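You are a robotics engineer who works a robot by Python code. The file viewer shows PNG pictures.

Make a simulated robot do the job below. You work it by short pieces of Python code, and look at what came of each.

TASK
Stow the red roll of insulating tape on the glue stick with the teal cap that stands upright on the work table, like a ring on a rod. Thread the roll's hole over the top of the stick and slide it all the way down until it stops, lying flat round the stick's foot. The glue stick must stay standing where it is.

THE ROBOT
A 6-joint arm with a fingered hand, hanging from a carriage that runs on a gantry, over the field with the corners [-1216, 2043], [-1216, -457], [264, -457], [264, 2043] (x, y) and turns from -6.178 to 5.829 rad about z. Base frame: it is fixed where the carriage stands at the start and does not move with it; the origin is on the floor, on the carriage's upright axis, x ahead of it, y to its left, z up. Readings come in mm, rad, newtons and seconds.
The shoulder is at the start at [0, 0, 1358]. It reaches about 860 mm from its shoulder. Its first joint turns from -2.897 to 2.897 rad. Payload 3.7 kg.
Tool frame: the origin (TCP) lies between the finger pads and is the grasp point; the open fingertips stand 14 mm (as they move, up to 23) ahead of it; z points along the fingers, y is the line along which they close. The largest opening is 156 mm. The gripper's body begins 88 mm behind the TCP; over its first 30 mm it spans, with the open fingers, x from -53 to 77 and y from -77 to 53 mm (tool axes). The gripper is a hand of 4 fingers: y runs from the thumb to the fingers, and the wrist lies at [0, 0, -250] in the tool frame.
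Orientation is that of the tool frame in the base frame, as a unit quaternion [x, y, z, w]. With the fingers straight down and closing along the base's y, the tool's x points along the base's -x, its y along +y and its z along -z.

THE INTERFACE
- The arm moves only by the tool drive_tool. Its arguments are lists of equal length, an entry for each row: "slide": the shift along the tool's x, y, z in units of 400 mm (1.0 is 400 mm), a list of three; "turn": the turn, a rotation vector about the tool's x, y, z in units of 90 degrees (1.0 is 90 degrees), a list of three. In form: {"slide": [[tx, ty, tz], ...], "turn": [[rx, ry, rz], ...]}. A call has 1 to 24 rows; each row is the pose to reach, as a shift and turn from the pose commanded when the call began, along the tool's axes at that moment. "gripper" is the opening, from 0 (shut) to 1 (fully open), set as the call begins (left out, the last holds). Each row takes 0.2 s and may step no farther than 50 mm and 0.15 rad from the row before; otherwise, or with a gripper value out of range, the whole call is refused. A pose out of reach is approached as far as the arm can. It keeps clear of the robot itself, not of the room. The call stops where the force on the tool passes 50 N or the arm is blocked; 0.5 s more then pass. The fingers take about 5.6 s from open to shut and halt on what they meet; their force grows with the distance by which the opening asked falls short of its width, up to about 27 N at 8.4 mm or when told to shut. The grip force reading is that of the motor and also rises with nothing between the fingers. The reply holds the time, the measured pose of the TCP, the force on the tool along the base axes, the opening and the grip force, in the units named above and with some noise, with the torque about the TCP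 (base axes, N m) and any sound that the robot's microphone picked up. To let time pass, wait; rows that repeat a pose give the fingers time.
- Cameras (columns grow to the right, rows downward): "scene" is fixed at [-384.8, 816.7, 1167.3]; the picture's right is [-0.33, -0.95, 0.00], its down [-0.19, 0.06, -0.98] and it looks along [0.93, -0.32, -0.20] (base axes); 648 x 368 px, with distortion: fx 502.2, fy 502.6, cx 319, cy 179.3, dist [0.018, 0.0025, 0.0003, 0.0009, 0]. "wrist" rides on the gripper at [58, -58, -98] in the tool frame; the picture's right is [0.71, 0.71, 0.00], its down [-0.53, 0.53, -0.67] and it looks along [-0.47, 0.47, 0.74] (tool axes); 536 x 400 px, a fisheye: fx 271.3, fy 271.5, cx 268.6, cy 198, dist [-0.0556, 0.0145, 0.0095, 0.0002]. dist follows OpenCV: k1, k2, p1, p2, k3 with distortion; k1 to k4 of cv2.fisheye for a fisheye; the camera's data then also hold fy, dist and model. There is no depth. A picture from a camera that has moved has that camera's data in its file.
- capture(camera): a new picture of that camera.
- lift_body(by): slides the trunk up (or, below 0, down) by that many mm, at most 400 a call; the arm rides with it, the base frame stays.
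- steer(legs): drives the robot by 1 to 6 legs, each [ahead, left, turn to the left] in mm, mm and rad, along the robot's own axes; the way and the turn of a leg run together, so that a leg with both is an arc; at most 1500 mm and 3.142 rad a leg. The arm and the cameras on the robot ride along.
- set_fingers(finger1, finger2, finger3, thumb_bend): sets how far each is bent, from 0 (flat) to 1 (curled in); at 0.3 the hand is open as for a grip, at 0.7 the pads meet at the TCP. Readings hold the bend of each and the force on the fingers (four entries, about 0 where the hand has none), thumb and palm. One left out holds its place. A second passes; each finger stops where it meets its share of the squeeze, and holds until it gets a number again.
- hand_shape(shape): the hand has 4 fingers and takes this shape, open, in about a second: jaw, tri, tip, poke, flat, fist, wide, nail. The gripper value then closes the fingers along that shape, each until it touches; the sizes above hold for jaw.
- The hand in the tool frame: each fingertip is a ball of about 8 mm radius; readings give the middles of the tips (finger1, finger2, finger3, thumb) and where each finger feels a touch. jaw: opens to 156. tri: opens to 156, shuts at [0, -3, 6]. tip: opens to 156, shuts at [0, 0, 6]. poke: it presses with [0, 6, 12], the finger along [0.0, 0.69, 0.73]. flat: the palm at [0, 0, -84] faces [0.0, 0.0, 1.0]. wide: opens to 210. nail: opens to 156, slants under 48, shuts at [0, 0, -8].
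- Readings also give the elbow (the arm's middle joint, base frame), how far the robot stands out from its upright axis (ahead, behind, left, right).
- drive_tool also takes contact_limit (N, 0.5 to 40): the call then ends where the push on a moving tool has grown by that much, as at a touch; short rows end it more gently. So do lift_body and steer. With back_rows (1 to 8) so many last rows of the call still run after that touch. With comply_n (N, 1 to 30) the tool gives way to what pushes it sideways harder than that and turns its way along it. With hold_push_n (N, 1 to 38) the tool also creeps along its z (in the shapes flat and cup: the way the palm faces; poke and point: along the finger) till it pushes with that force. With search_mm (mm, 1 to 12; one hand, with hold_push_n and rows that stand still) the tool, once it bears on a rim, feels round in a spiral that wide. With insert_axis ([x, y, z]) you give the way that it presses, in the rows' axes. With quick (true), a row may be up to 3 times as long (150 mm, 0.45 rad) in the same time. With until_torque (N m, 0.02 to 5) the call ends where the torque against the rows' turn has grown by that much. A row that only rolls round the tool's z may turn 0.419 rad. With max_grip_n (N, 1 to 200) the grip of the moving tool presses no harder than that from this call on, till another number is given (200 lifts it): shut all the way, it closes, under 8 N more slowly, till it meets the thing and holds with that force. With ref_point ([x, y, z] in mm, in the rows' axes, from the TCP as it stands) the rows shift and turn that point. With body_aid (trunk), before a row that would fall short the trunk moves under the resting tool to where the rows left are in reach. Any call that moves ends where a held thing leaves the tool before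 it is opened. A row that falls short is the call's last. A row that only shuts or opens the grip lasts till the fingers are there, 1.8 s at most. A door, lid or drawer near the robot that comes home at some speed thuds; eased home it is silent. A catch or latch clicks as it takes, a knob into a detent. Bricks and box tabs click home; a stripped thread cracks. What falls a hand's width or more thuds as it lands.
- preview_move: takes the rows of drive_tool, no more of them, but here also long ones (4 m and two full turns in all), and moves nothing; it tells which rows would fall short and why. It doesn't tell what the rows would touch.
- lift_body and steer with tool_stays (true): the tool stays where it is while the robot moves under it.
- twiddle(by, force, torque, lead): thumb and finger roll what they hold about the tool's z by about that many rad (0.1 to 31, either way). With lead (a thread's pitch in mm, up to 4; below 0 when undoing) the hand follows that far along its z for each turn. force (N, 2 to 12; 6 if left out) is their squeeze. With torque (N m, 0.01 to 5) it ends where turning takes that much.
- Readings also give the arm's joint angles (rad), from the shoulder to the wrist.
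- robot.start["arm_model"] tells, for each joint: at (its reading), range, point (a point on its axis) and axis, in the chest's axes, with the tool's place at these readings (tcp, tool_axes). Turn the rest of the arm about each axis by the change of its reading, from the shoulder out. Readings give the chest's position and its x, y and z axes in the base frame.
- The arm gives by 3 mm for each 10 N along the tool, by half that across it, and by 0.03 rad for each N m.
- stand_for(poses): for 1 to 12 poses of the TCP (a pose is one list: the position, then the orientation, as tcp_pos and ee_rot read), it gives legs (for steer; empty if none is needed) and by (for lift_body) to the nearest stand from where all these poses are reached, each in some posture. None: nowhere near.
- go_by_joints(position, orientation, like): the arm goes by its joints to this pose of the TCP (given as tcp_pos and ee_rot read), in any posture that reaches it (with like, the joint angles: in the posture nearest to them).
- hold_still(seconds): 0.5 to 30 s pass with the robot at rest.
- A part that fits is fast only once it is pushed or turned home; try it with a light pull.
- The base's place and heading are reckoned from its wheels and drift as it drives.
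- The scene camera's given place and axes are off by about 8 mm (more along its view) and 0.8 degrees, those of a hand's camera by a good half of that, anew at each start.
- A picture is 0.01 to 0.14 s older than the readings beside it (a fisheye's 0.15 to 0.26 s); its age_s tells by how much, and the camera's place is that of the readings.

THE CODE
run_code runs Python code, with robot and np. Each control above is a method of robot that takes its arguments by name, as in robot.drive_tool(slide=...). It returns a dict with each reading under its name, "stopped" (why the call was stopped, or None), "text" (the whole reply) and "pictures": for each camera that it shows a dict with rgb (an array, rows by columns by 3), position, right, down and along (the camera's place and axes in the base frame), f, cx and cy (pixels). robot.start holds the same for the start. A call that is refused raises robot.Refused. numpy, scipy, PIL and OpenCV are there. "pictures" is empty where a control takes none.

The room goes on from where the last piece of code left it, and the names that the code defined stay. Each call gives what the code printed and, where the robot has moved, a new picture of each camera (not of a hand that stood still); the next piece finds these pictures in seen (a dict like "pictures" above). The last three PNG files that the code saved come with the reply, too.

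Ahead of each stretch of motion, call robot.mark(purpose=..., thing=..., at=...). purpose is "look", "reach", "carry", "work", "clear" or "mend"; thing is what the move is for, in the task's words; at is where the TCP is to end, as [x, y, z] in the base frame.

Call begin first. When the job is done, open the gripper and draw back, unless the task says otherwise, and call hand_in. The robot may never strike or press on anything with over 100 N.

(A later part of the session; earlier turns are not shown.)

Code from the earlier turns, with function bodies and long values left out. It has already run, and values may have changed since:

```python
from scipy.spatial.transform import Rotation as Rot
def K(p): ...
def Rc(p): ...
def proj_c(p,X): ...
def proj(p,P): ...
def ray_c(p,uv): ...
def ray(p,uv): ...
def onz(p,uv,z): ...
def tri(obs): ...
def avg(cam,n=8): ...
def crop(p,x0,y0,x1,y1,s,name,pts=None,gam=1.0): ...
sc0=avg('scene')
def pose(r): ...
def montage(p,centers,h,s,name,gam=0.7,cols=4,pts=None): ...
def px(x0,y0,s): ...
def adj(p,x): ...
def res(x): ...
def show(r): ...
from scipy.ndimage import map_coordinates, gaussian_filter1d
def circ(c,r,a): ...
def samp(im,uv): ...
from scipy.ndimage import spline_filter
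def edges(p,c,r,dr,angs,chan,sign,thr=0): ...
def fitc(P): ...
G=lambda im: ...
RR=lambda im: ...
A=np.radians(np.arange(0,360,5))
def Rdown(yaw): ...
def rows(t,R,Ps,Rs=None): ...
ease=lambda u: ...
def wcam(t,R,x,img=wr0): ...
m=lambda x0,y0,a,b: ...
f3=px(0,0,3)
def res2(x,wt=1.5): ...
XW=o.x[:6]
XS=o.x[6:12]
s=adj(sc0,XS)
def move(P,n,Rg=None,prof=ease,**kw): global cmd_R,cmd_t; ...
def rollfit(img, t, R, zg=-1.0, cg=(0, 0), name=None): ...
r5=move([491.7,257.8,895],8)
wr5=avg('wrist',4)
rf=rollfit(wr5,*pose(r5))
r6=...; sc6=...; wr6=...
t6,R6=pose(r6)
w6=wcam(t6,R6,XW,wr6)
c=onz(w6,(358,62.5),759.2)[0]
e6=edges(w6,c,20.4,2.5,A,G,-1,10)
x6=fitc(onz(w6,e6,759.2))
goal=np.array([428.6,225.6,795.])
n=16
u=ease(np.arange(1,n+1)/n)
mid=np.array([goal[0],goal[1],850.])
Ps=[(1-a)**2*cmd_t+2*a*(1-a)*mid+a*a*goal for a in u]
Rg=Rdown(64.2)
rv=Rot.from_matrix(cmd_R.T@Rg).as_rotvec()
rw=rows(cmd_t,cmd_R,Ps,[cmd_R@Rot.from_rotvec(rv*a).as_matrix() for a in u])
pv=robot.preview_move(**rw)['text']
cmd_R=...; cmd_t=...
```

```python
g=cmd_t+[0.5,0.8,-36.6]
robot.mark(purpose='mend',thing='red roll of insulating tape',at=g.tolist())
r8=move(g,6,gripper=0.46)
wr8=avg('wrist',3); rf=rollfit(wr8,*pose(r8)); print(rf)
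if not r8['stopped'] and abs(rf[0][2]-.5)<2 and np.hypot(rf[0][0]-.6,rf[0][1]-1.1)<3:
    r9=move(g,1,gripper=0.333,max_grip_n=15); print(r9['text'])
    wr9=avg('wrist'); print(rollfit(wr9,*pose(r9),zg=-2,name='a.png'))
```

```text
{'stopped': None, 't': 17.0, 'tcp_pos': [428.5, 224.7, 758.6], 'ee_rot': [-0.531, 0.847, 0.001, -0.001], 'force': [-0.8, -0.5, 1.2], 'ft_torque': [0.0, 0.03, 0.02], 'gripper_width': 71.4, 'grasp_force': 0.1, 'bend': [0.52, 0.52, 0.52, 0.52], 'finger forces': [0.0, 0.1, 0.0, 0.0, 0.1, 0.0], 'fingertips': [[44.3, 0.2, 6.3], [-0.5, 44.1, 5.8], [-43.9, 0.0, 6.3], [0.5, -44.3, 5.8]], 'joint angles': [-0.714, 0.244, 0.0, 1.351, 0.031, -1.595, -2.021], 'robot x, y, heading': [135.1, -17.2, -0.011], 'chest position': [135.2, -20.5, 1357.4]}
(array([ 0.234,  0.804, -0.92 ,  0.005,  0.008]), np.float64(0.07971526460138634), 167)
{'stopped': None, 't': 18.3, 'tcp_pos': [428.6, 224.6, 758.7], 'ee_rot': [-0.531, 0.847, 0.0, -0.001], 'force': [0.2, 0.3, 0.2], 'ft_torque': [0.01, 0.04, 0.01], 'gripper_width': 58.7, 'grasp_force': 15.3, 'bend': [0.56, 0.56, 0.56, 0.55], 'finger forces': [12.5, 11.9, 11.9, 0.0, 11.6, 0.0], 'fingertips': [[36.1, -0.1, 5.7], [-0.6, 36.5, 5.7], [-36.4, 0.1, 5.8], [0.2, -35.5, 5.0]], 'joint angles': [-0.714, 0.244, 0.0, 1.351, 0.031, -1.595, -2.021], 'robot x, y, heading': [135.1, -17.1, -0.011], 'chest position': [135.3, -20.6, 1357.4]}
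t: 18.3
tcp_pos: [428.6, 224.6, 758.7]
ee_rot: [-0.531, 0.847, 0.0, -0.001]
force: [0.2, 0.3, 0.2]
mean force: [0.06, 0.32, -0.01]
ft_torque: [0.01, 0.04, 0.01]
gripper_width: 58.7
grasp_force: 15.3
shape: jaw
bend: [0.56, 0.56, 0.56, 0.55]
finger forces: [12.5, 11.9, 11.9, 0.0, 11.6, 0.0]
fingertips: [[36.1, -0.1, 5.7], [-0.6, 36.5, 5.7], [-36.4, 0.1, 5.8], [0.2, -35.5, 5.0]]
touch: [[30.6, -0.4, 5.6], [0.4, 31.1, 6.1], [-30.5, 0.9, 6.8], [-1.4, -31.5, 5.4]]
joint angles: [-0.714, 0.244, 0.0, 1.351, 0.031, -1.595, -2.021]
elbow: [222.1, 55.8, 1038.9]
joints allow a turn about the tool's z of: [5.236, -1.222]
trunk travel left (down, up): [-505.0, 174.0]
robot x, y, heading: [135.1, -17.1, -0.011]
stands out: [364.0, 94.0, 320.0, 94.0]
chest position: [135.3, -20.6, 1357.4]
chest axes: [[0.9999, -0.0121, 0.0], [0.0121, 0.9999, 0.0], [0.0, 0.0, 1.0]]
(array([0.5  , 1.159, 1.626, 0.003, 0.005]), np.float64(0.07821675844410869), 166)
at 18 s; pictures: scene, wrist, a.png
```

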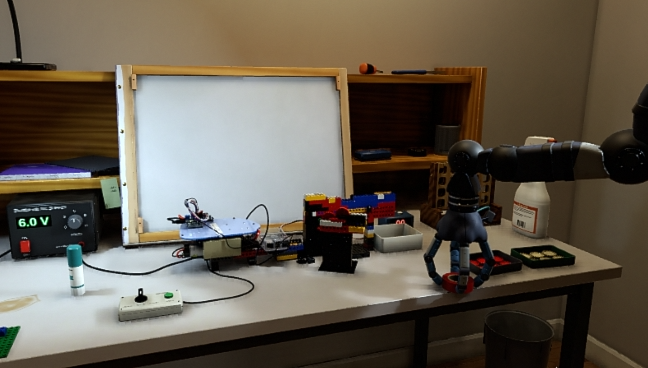

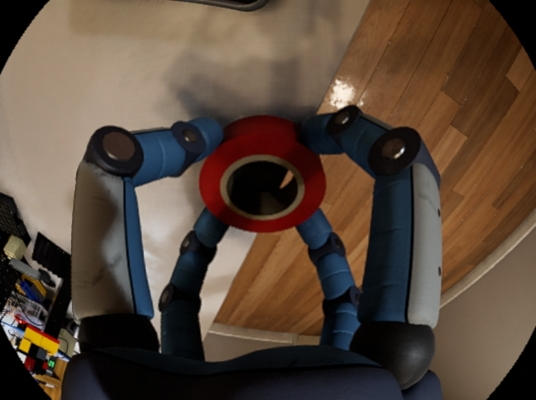

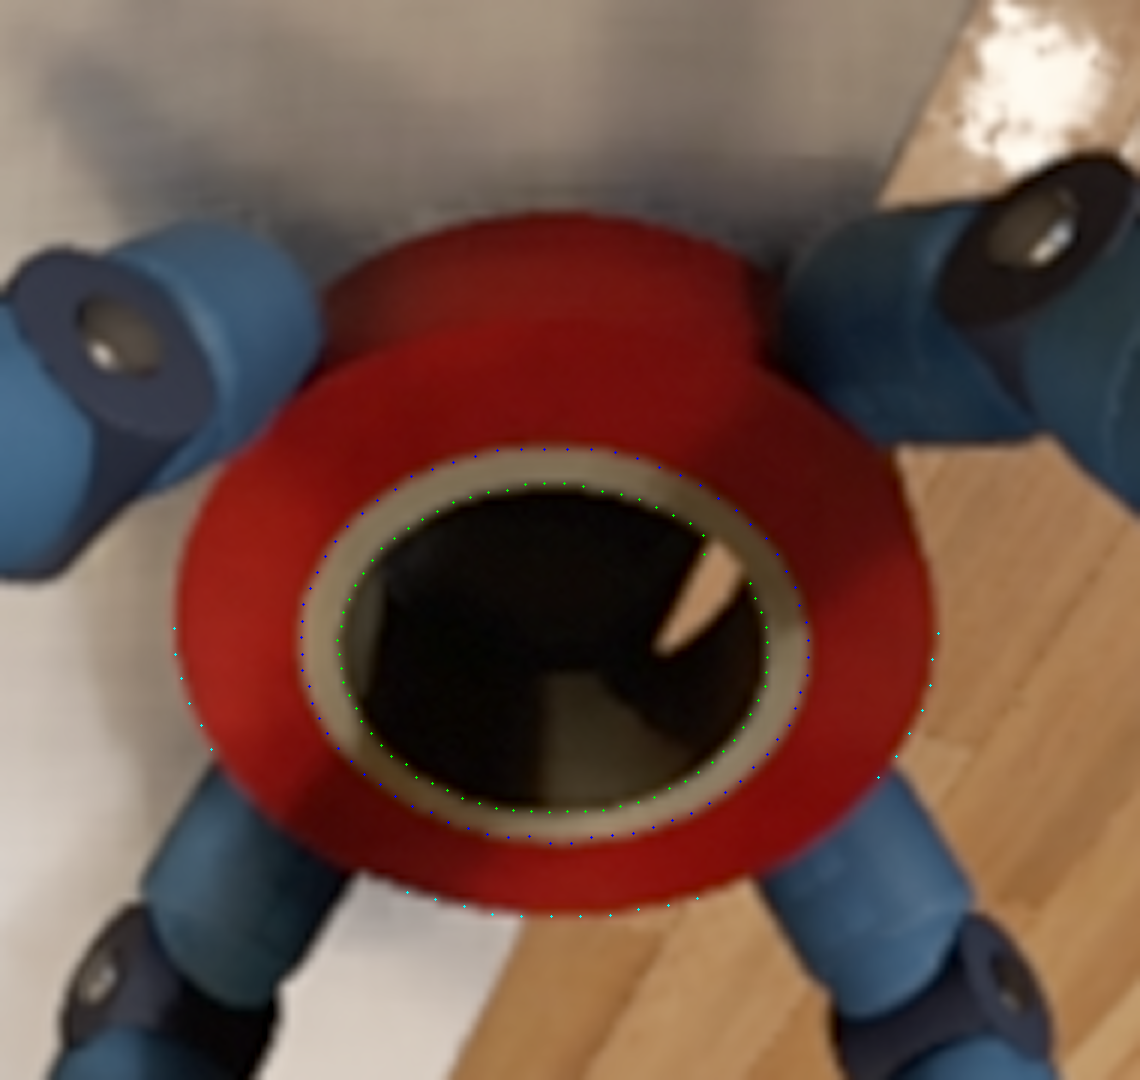

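```python
goal=np.array([497.,281.,882.]); n=11; u=ease(np.arange(1,n+1)/n)
b1=cmd_t+[4,3,30]; b2=np.array([490,262,815.])
Ps=[(1-a)**3*cmd_t+3*a*(1-a)**2*b1+3*a*a*(1-a)*b2+a**3*goal for a in u]
rw=rows(cmd_t,cmd_R,Ps)
pv=robot.preview_move(**rw)['text']; print(pv)
if pv.startswith('every row'):
    robot.mark(purpose='carry',thing='red roll of insulating tape',at=goal.tolist())
    r10=robot.drive_tool(**rw); print(r10['text']); cmd_t=goal
    wr10=avg('wrist',4); print(rollfit(wr10,*pose(r10),zg=-2))
```

```text
every row is in reach
fingertips at the last pose, as now bent (base frame): [[482.0, 248.0, 877.0], [465.0, 296.0, 877.0], [513.0, 313.0, 877.0], [530.0, 265.0, 878.0]]
t: 20.9
tcp_pos: [496.8, 281.0, 882.7]
ee_rot: [-0.531, 0.847, 0.0, -0.001]
force: [0.2, 0.0, 0.0]
ft_torque: [0.01, -0.01, 0.01]
gripper_width: 58.7
grasp_force: 15.2
shape: jaw
bend: [0.56, 0.56, 0.56, 0.55]
finger forces: [12.5, 12.1, 11.8, 0.0, 11.5, 0.1]
fingertips: [[36.1, -0.1, 5.7], [-0.6, 36.5, 5.7], [-36.4, 0.1, 5.8], [0.2, -35.5, 5.0]]
touch: [[30.5, -1.6, 5.3], [1.0, 31.5, 6.0], [-30.9, 0.2, 7.0], [-1.0, -30.7, 4.5]]
joint angles: [-0.703, 0.546, 0.0, 1.328, 0.003, -1.876, -2.002]
elbow: [292.9, 111.9, 1089.2]
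joints allow a turn about the tool's z of: [4.887, -1.047]
trunk travel left (down, up): [-505.0, 174.0]
robot x, y, heading: [135.1, -17.1, -0.011]
stands out: [432.0, 94.0, 376.0, 94.0]
chest position: [135.2, -20.6, 1357.4]
chest axes: [[0.9999, -0.0121, -0.0001], [0.0121, 0.9999, 0.0], [0.0001, 0.0, 1.0]]
(array([0.617, 1.253, 1.545, 0.003, 0.003]), np.float64(0.07045213712748577), 145)
at 21 s; pictures: scene, wrist
```

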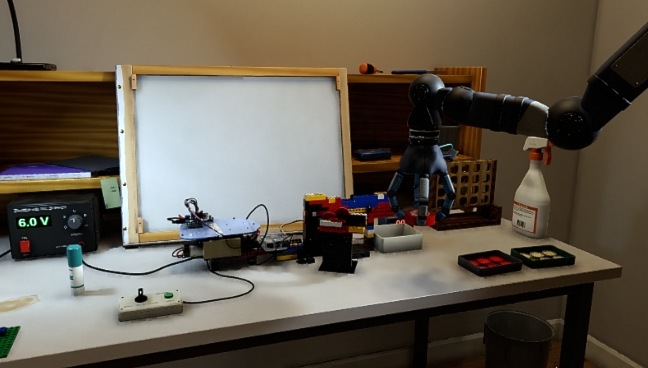

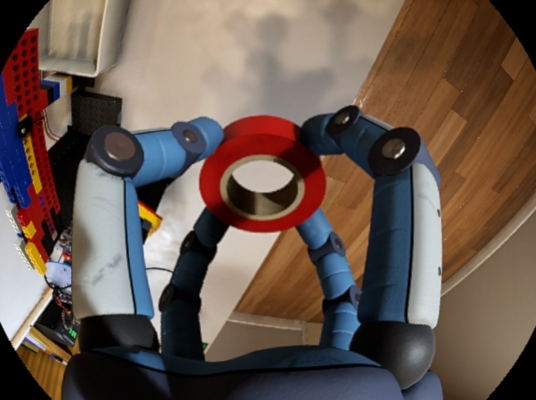

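```python
robot.mark(purpose='carry',thing='red roll of insulating tape',at=[632,946,882])
r11=robot.steer(legs=[[-1,750,-0.20]]); print(r11['text'])
wr11=avg('wrist'); sc11=avg('scene')
print(rollfit(wr11,*pose(r11),zg=-2))
crop(wr11,0,0,536,400,3,'a.png')
crop(sc11,20,160,130,310,8,'c.png',gam=0.7)
```

```text
t: 25.1
tcp_pos: [636.3, 958.1, 882.3]
ee_rot: [-0.443, 0.897, 0.0, -0.001]
force: [1.0, 0.4, -0.1]
ft_torque: [0.02, 0.01, 0.03]
gripper_width: 58.7
grasp_force: 15.0
shape: jaw
bend: [0.56, 0.56, 0.56, 0.55]
finger forces: [12.2, 12.0, 12.0, 0.0, 11.7, 0.0]
fingertips: [[36.1, -0.1, 5.7], [-0.6, 36.5, 5.7], [-36.4, 0.1, 5.8], [0.2, -35.5, 5.0]]
touch: [[31.6, -0.9, 5.7], [1.5, 30.9, 5.6], [-31.2, 1.1, 5.8], [-1.6, -30.2, 5.0]]
joint angles: [-0.703, 0.548, 0.0, 1.328, 0.003, -1.876, -2.004]
elbow: [404.9, 834.7, 1085.0]
trunk travel left (down, up): [-505.0, 174.0]
robot x, y, heading: [221.5, 741.3, -0.214]
stands out: [432.0, 94.0, 376.0, 94.0]
chest position: [221.4, 737.2, 1358.7]
chest axes: [[0.9769, -0.2137, 0.0], [0.2137, 0.9769, 0.0], [0.0, 0.0, 1.0]]
(array([0.654, 1.196, 1.527, 0.004, 0.002]), np.float64(0.07565795693080446), 144)
at 25 s; pictures: scene, wrist, a.png, c.png
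```

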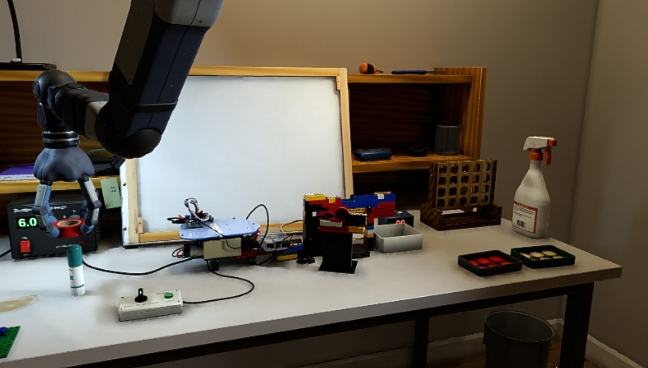

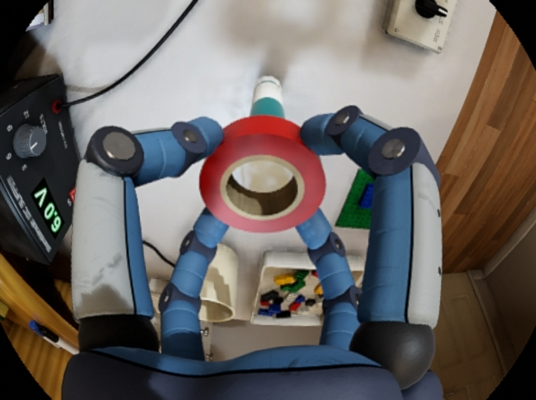

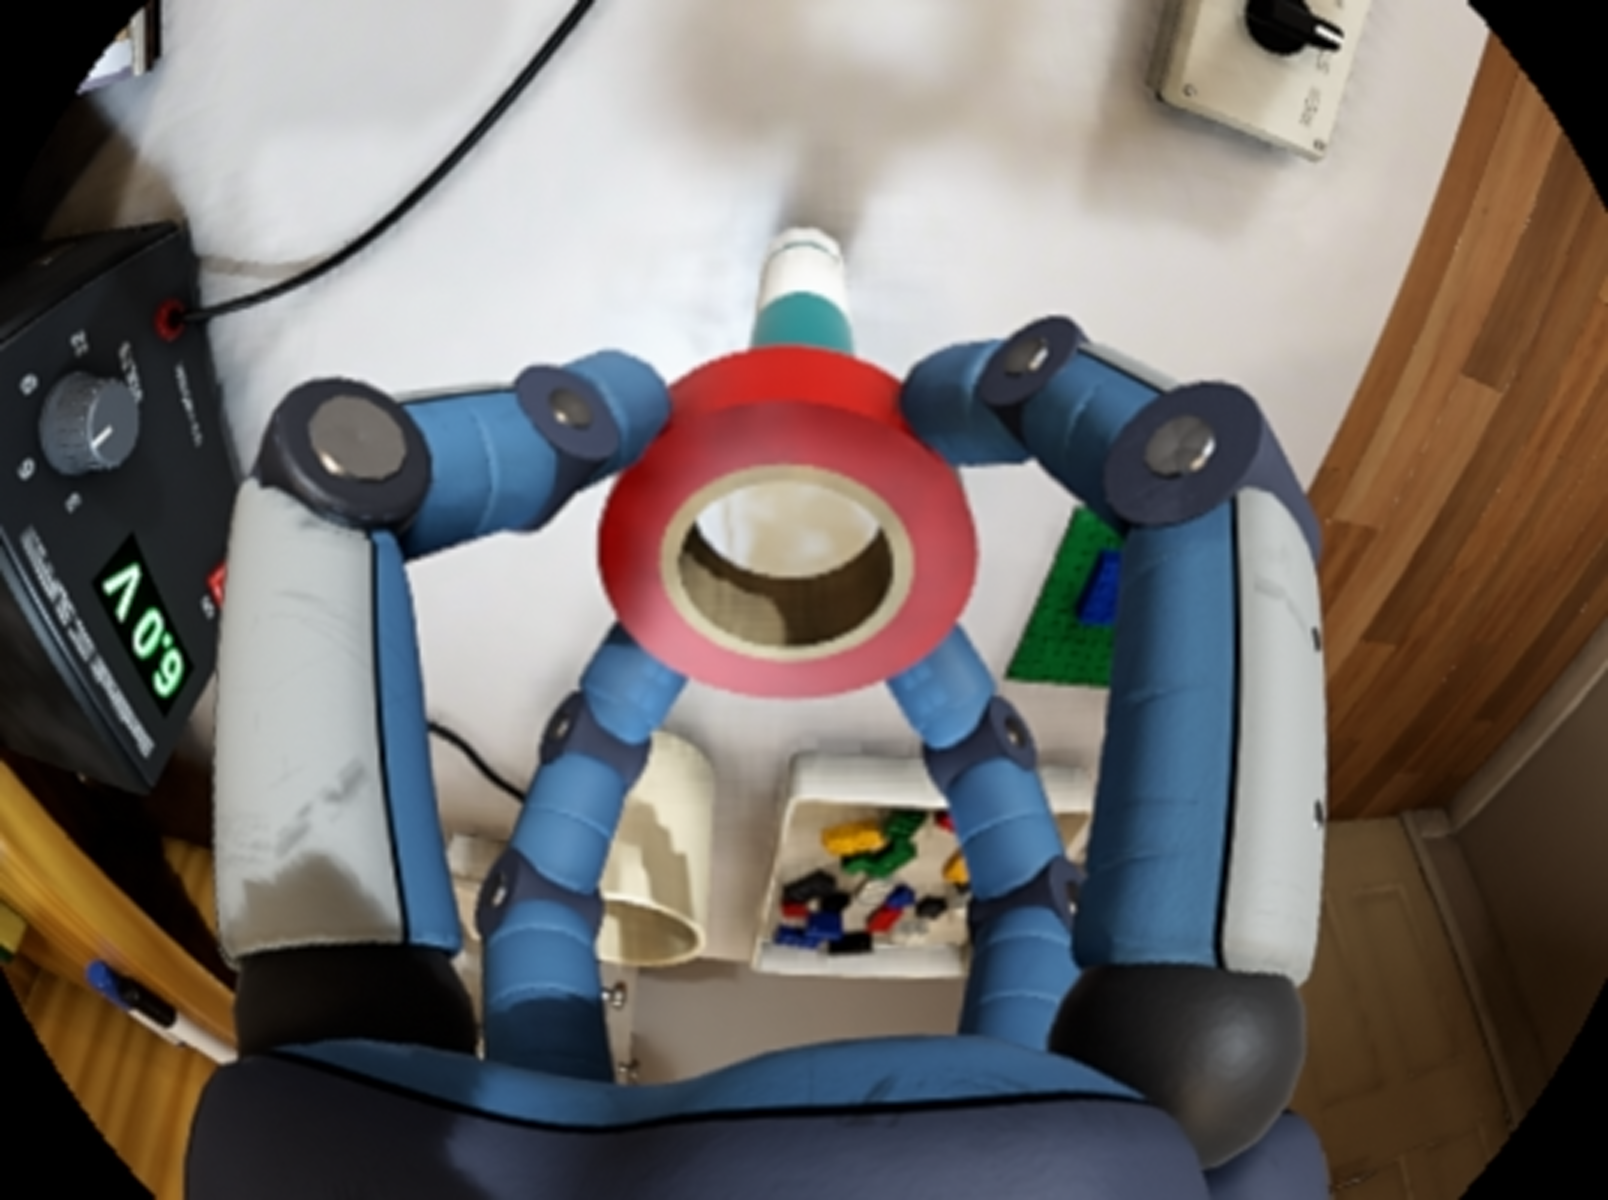

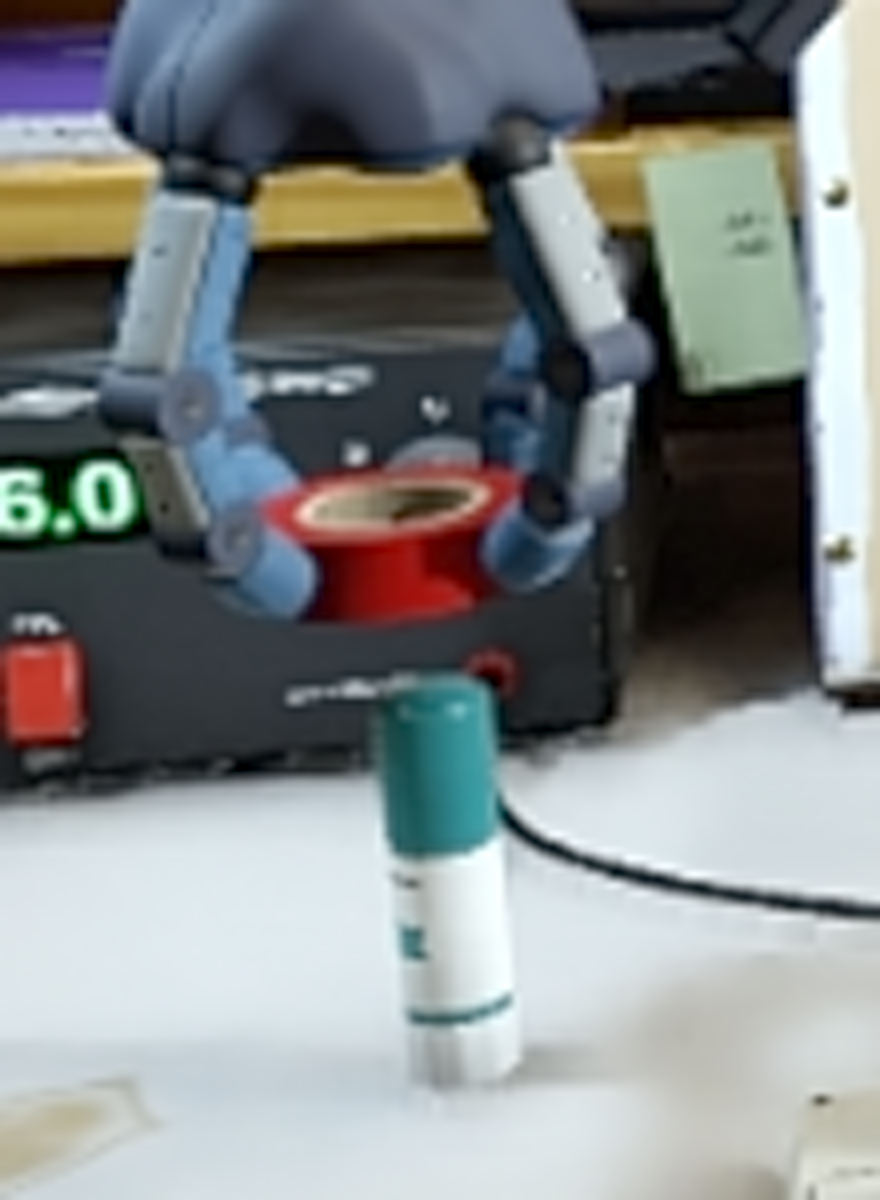

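```python
def rowedges(img,vs,u0,u1,chan,sign):
    im=spline_filter(chan(img['rgb'].astype(float)),3,mode='nearest'); out=[]
    for v in vs:
        uu=np.arange(u0,u1,.05); uv=np.c_[uu,np.full(len(uu),v)]
        g=sign*np.gradient(gaussian_filter1d(samp(im,uv),8,mode='nearest')); out.append(uv[np.argmax(g)])
    return np.array(out)
def az(p,uv): d=ray(p,uv); return np.arctan2(d[:,1],d[:,0])
teal=lambda im:im[...,1]-im[...,0]
# stick in the scene picture
L=rowedges(sc0,range(250,264),62,73,teal,1); Rr=rowedges(sc0,range(250,264),77,87,teal,-1)
aL,aR=np.median(az(s,L)),np.median(az(s,Rr)); print('scene stick',aL,aR,np.std(az(s,L)),np.std(az(s,Rr)),'dia',(aL-aR)*1026)
a_st=(aL+aR)/2
def scene_roll(img,guess,z):
    c=onz(s,guess,z)[0]
    e=edges(adj(img,XS),c,20.4,4,np.radians(np.r_[68:130:4,248:310:4]),lambda im:im[...,1]-.5*im[...,0],-1,5)
    x,_=fitc(onz(s,e,z)); return np.arctan2(x[1]-s['position'][1],x[0]-s['position'][0]),x,e
t11,R11=pose(r11); w11=wcam(t11,R11,XW,wr11)
rf=rollfit(wr11,t11,R11,zg=-2)[0]; rc=t11+R11@Rdown(0).T@rf[:3]; print('roll',rc)
a_r,xr,er=scene_roll(sc11,(20+393/8-.5,160+502/8-.5),rc[2]); print(a_r,xr,'scene offset (stick - roll, +left)',(a_st-a_r)*1028)
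Lw=rowedges(wr11,range(107,115),245,262,teal,1); Rw=rowedges(wr11,range(108,117),275,292,teal,-1)
bL,bR=np.median(az(w11,Lw)),np.median(az(w11,Rw)); b=(bL+bR)/2
def inter(p,a,q,b):
    M=np.array([[np.cos(a),-np.cos(b)],[np.sin(a),-np.sin(b)]]); k=np.linalg.solve(M,q[:2]-p[:2]); return p[:2]+k[0]*np.array([np.cos(a),np.sin(a)]),k
a_rc=np.arctan2(rc[1]-s['position'][1],rc[0]-s['position'][0])
st,k=inter(s['position'],a_st-a_r+a_rc,w11['position'],b); rs=k[1]*np.sin(abs(bL-bR)/2)
print('stick',st,'radius',rs,'offset',st-rc[:2])
crop(wr11,230,60,305,135,13,'a.png',pts=[(Lw,(255,0,0)),(Rw,(255,0,0))]+[(proj(w11,circ([*st,z],rs,A)),(255,0,255)) for z in (739.5,803)])
crop(sc11,45,205,100,300,12,'c.png',gam=0.7,pts=[(L,(255,0,0)),(Rr,(255,0,0)),(er,(0,0,255))])
```

```text
scene stick 0.14705330074166942 0.12287740327745897 0.00018744023704336972 0.0002822913830960559 dia 24.804470798279922
roll [635.751 959.347 883.827]
0.13840404835262515 [629.998 952.693  20.222] scene offset (stick - roll, +left) -3.5349798406666664
stick [633.901 955.516] radius 11.388547597790854 offset [-1.85  -3.831]
at 25 s; pictures: a.png, c.png
```

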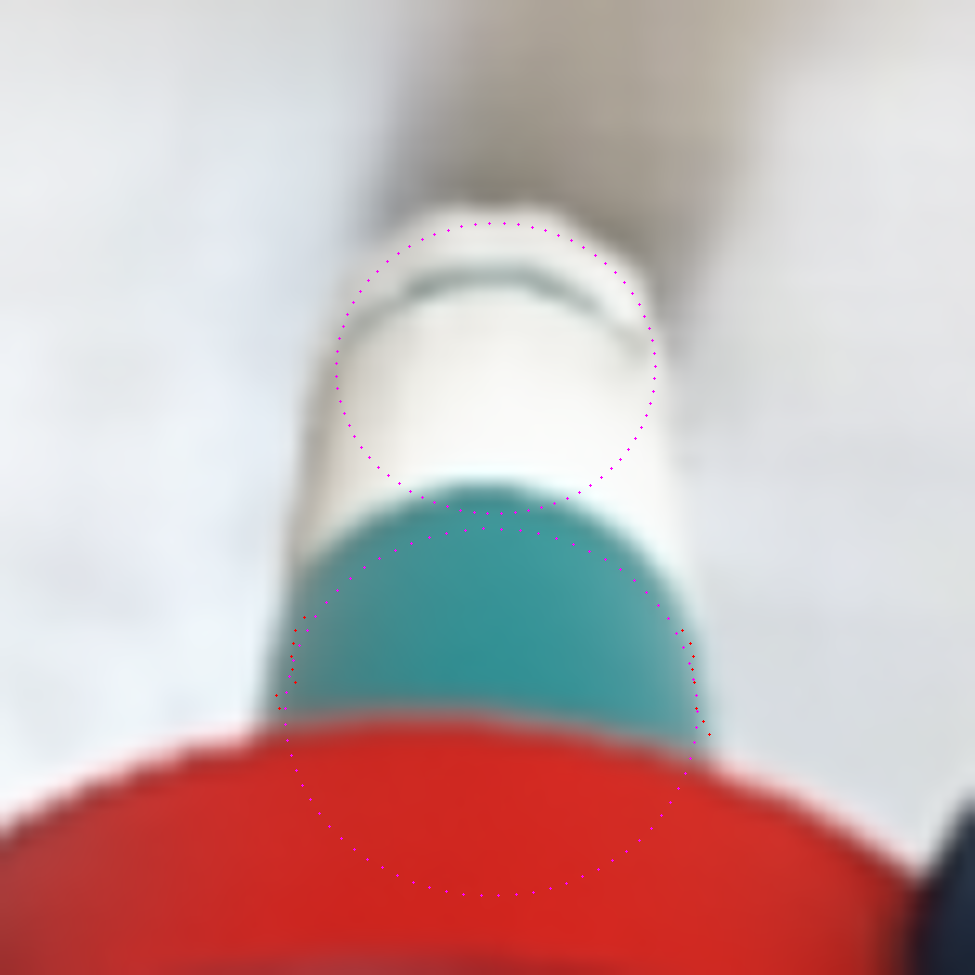

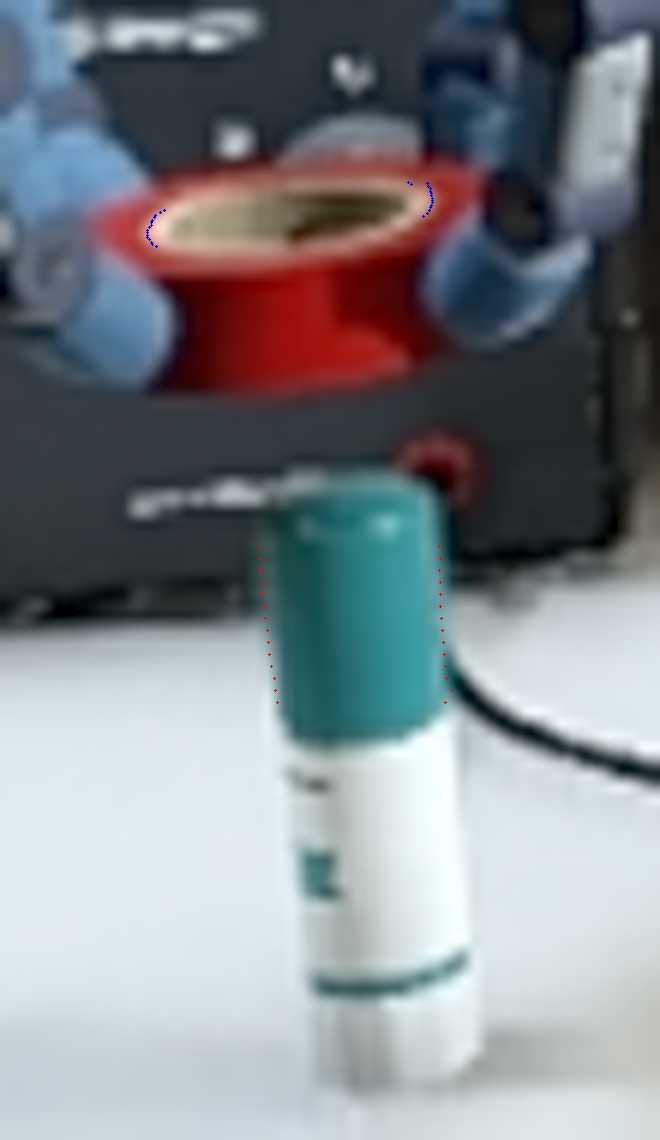

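```python
cmd_t,cmd_R=pose(r11)
yaw=np.degrees(Rot.from_matrix(cmd_R@Rdown(0).T).as_rotvec()); print(yaw)
g=np.array([cmd_t[0]-1.85,cmd_t[1]-3.8,858.5])
robot.mark(purpose='carry',thing='red roll of insulating tape',at=g.tolist())
r12=move(g,4,Rg=Rdown(yaw[2]))
wr12=avg('wrist'); sc12=avg('scene')
t12,R12=pose(r12); w12=wcam(t12,R12,XW,wr12)
rf=rollfit(wr12,t12,R12,zg=-2)[0]; rc=t12+R12@Rdown(0).T@rf[:3]; print('roll',rf,rc)
a_r,xr,er=scene_roll(sc12,proj(s,[628.2,948.9,rc[2]])[0],rc[2]); print(xr,'scene offset',(a_st-a_r)*1028)
crop(wr12,190,70,340,240,7,'a.png',pts=[(proj(w12,circ([*rc[:2],z],12.4,A)),(255,0,255)) for z in (739.5,833.5)])
crop(sc12,45,205,100,300,12,'c.png',gam=0.7,pts=[(L,(255,0,0)),(Rr,(255,0,0)),(er,(0,0,255))])
```

```text
[ 0.     0.119 52.567]
{'stopped': None, 't': 26.2, 'tcp_pos': [634.4, 954.9, 858.7], 'ee_rot': [-0.443, 0.897, 0.0, -0.001], 'force': [0.4, 0.1, 0.3], 'ft_torque': [0.02, 0.02, -0.01], 'gripper_width': 58.7, 'grasp_force': 15.4, 'bend': [0.56, 0.56, 0.56, 0.55], 'finger forces': [12.2, 12.0, 11.9, 0.1, 11.8, 0.1], 'fingertips': [[36.1, -0.1, 5.7], [-0.6, 36.5, 5.7], [-36.4, 0.1, 5.8], [0.2, -35.5, 5.0]], 'joint angles': [-0.7, 0.525, 0.0, 1.276, 0.005, -1.803, -2.007], 'robot x, y, heading': [221.6, 741.7, -0.214], 'chest position': [221.5, 737.6, 1358.7]}
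roll [0.622 1.166 1.577 0.004 0.003] [633.855 956.104 860.277]
[628.033 950.489  20.207] scene offset -1.6060406065057105
at 26 s; pictures: scene, wrist, a.png, c.png
```

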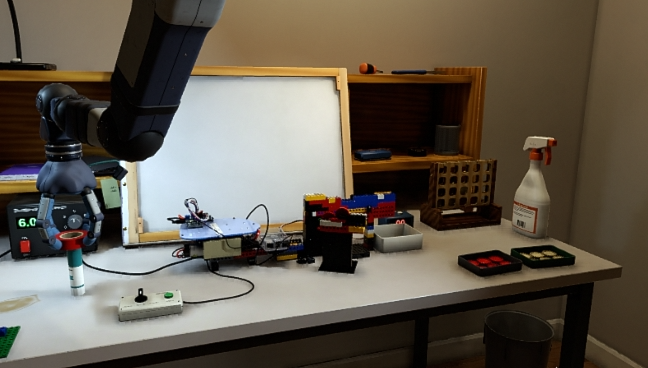

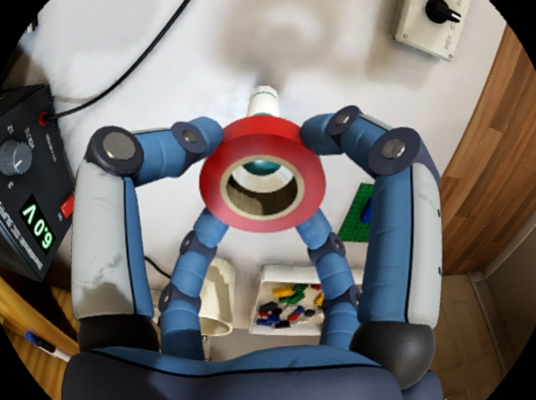

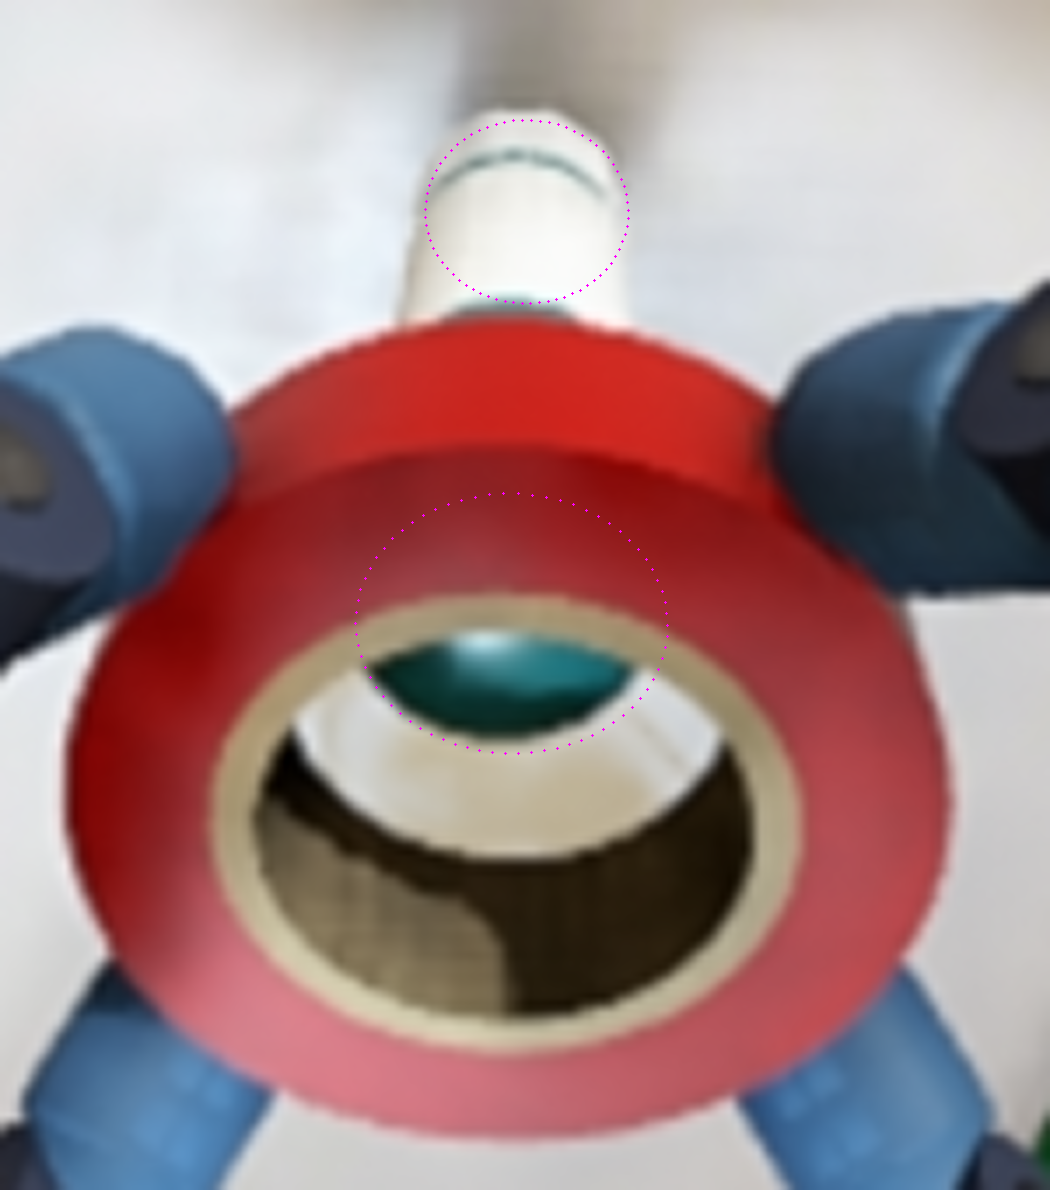

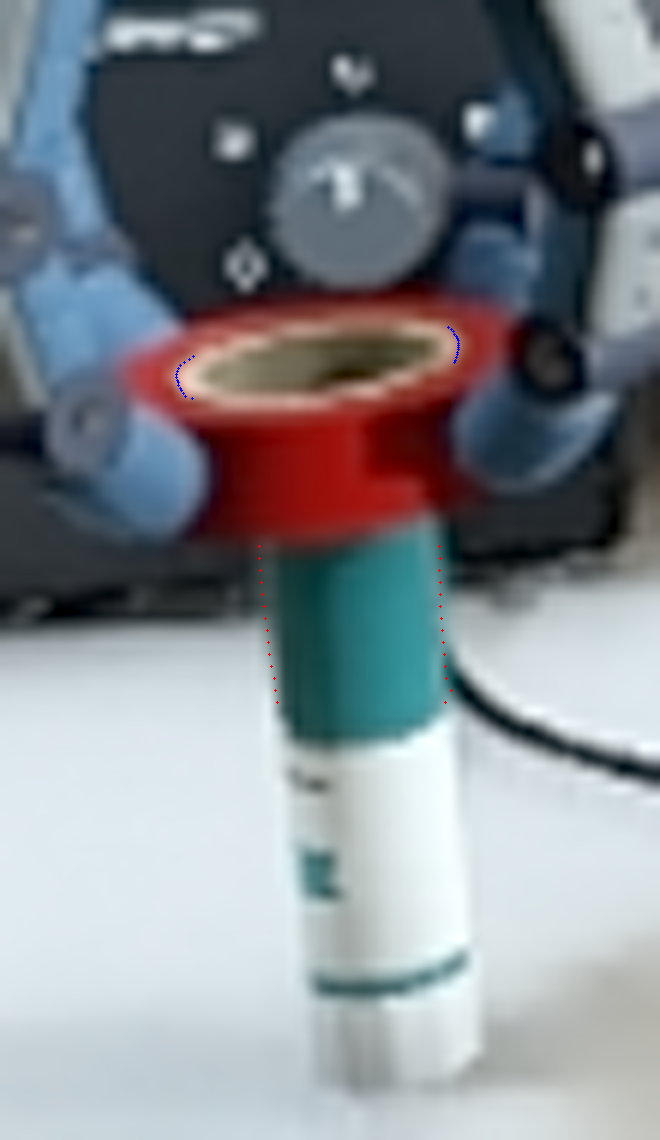

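```python
g=np.array([cmd_t[0]+0.8,cmd_t[1]-1.3,820.])
zs=np.linspace(cmd_t[2],g[2],10)[1:]
Ps=[np.r_[g[:2],z] for z in zs]
robot.mark(purpose='carry',thing='red roll of insulating tape',at=g.tolist())
r13=robot.drive_tool(**rows(cmd_t,cmd_R,Ps),contact_limit=2.5); show(r13)
cmd_t=np.array(r13['tcp_pos']) if r13['stopped'] else g
wr13=avg('wrist'); sc13=avg('scene')
t13,R13=pose(r13); w13=wcam(t13,R13,XW,wr13); rc=t13+R13@Rdown(0).T@rf[:3]
a_r,xr,er=scene_roll(sc13,proj(s,[628.2,948.9,rc[2]])[0],rc[2]); print(xr,'scene offset',(a_st-a_r)*1028)
crop(wr13,190,90,340,250,7,'a.png',pts=[(proj(w13,circ([*rc[:2],z],12.4,A)),(255,0,255)) for z in (739.5,833.)])
crop(sc13,45,205,105,305,12,'c.png',gam=0.7,pts=[(L,(255,0,0)),(Rr,(255,0,0)),(er,(0,0,255))])
```

```text
{'stopped': None, 't': 28.5, 'tcp_pos': [635.2, 954.1, 817.8], 'ee_rot': [-0.443, 0.896, 0.001, 0.001], 'force': [-0.7, -0.1, -0.7], 'ft_torque': [0.04, -0.02, 0.0], 'gripper_width': 58.7, 'grasp_force': 15.4, 'bend': [0.56, 0.56, 0.56, 0.55], 'finger forces': [12.3, 12.0, 11.9, 0.0, 11.8, 0.0], 'fingertips': [[36.1, -0.1, 5.7], [-0.6, 36.5, 5.7], [-36.4, 0.1, 5.8], [0.2, -35.5, 5.0]], 'joint angles': [-0.696, 0.52, 0.0, 1.138, 0.014, -1.658, -2.019], 'robot x, y, heading': [221.6, 741.7, -0.214], 'chest position': [221.4, 737.6, 1358.7]}
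[631.97  948.583  20.058] scene offset 0.830423550067341
at 28 s; pictures: scene, wrist, a.png, c.png
```

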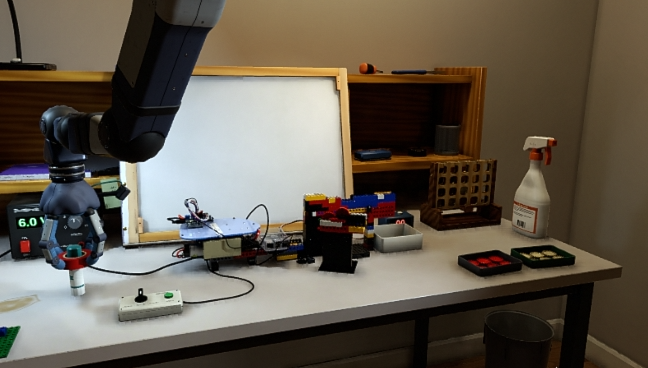

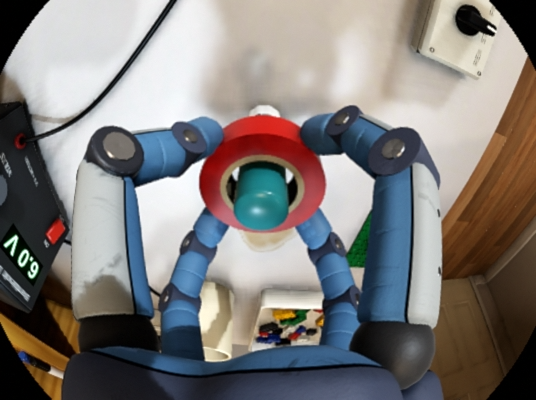

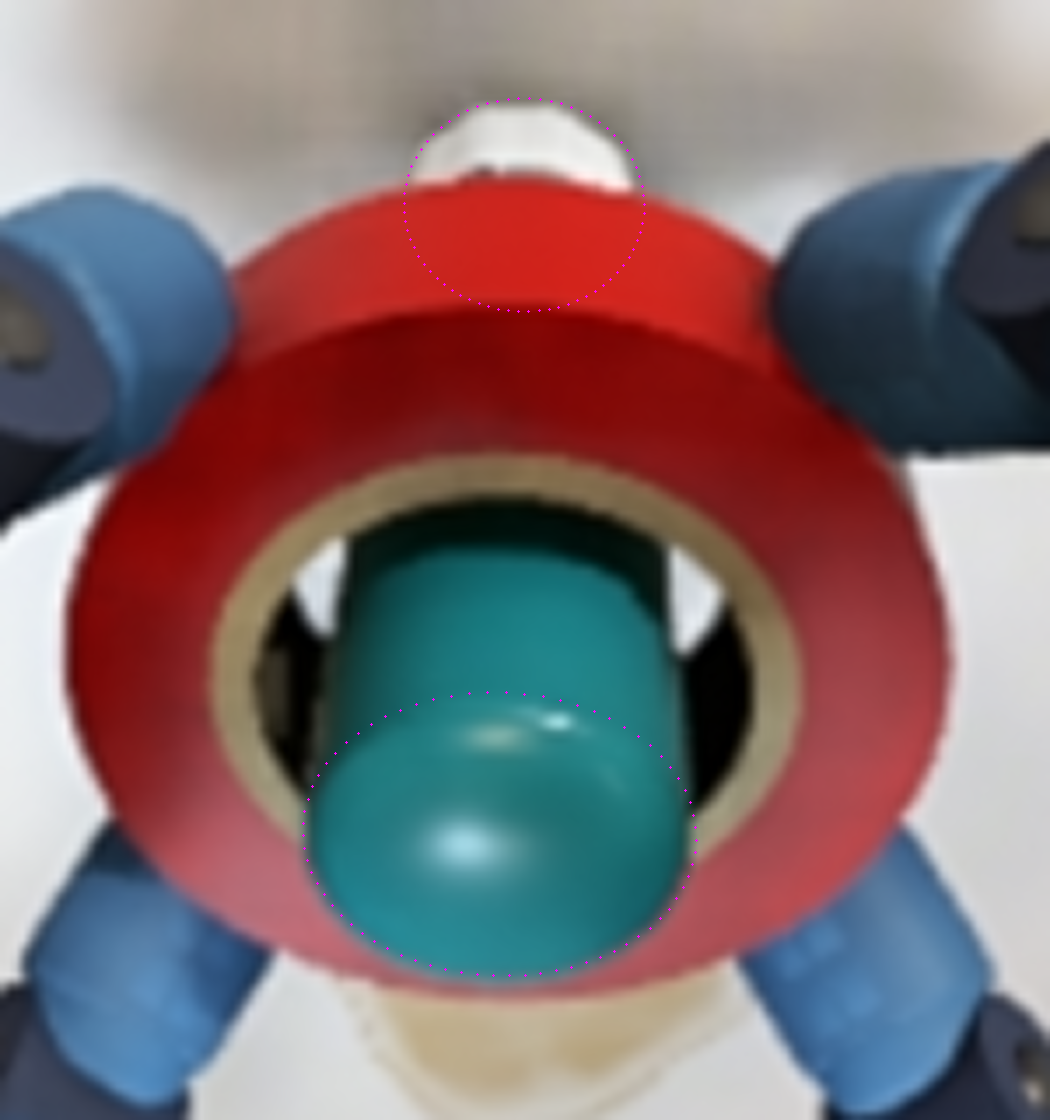

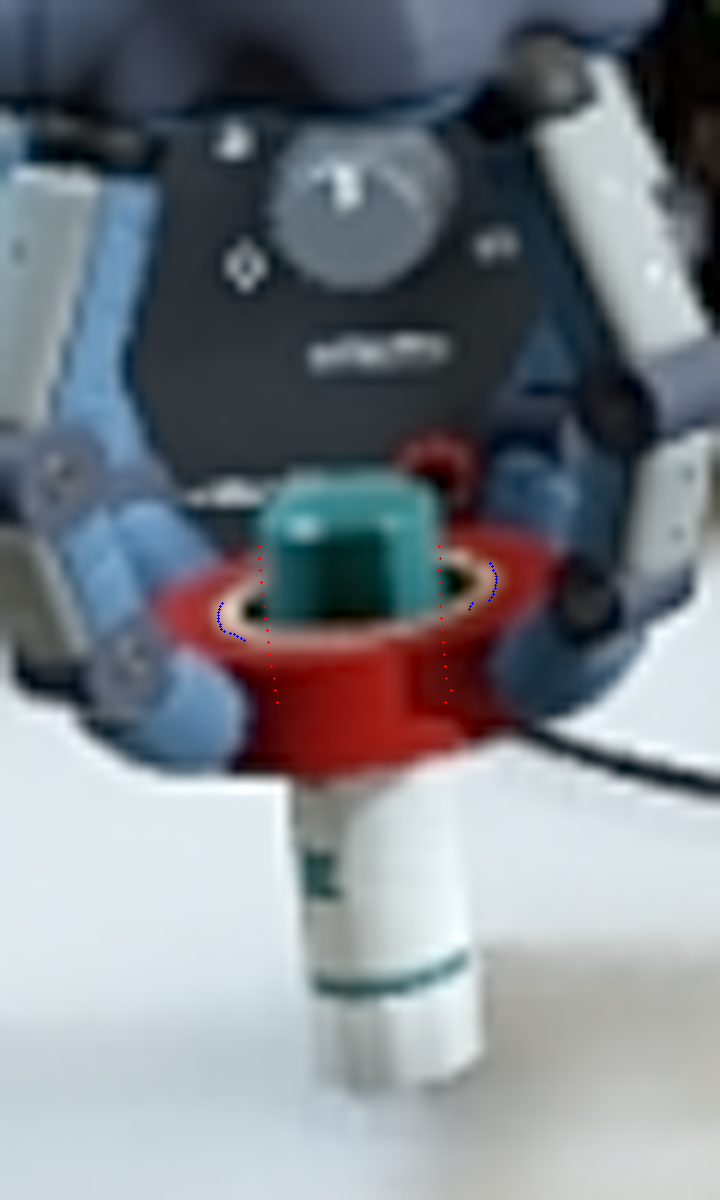

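```python
g=np.array([cmd_t[0],cmd_t[1]+0.5,754.])
zs=np.r_[np.arange(cmd_t[2]-4.8,766,-4.8),764.5,762.5,761,759.8,758.6,757.4,756.2,755,754]
Ps=[np.r_[g[:2],z] for z in zs]; rw=rows(cmd_t,cmd_R,Ps)
pv=robot.preview_move(**rw)['text']; print(len(zs),pv)
if pv.startswith('every row'):
    robot.mark(purpose='carry',thing='red roll of insulating tape',at=[g[0],g[1],757])
    r14=robot.drive_tool(**rw,contact_limit=3.0); print(r14['text'])
    cmd_t=np.array(r14['tcp_pos']) if r14['stopped'] else g
    wr14=avg('wrist'); sc14=avg('scene')
    crop(wr14,130,90,400,400,4,'a.png',gam=.7)
    crop(sc14,35,215,120,315,11,'c.png',gam=0.7,pts=[(L,(255,0,0)),(Rr,(255,0,0))])
```

```text
20 every row is in reach
fingertips at the last pose, as now bent (base frame): [[614.0, 925.0, 748.0], [607.0, 976.0, 748.0], [658.0, 982.0, 748.0], [664.0, 932.0, 749.0]]
t: 32.9
tcp_pos: [635.8, 953.7, 757.3]
ee_rot: [-0.443, 0.897, 0.001, 0.0]
force: [-0.2, 0.1, 1.1]
ft_torque: [-0.03, -0.01, 0.0]
gripper_width: 58.4
grasp_force: 14.6
shape: jaw
bend: [0.56, 0.56, 0.56, 0.55]
finger forces: [13.0, 12.3, 11.6, 0.0, 11.9, 0.0]
fingertips: [[36.4, 0.0, 5.2], [-0.6, 36.5, 5.7], [-36.4, 0.1, 5.8], [0.2, -35.5, 5.0]]
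touch: [[30.4, -2.2, 6.1], [0.9, 31.1, 5.4], [-31.6, 1.3, 6.0], [-0.5, -31.3, 4.7]]
joint angles: [-0.695, 0.574, 0.0, 0.808, -0.003, -1.382, -2.004]
elbow: [411.7, 836.4, 1091.9]
joints allow a turn about the tool's z of: [5.061, -1.047]
trunk travel left (down, up): [-505.0, 174.0]
robot x, y, heading: [221.6, 741.7, -0.214]
stands out: [432.0, 94.0, 371.0, 94.0]
chest position: [221.5, 737.6, 1358.7]
chest axes: [[0.9769, -0.2137, 0.0], [0.2137, 0.9769, 0.0], [0.0, 0.0, 1.0]]
stopped in row 19: the force on the tool changed by as much as was asked; the commanded pose now lies on the row's line, as far along as the tool got
at 33 s; pictures: scene, wrist, a.png, c.png
```

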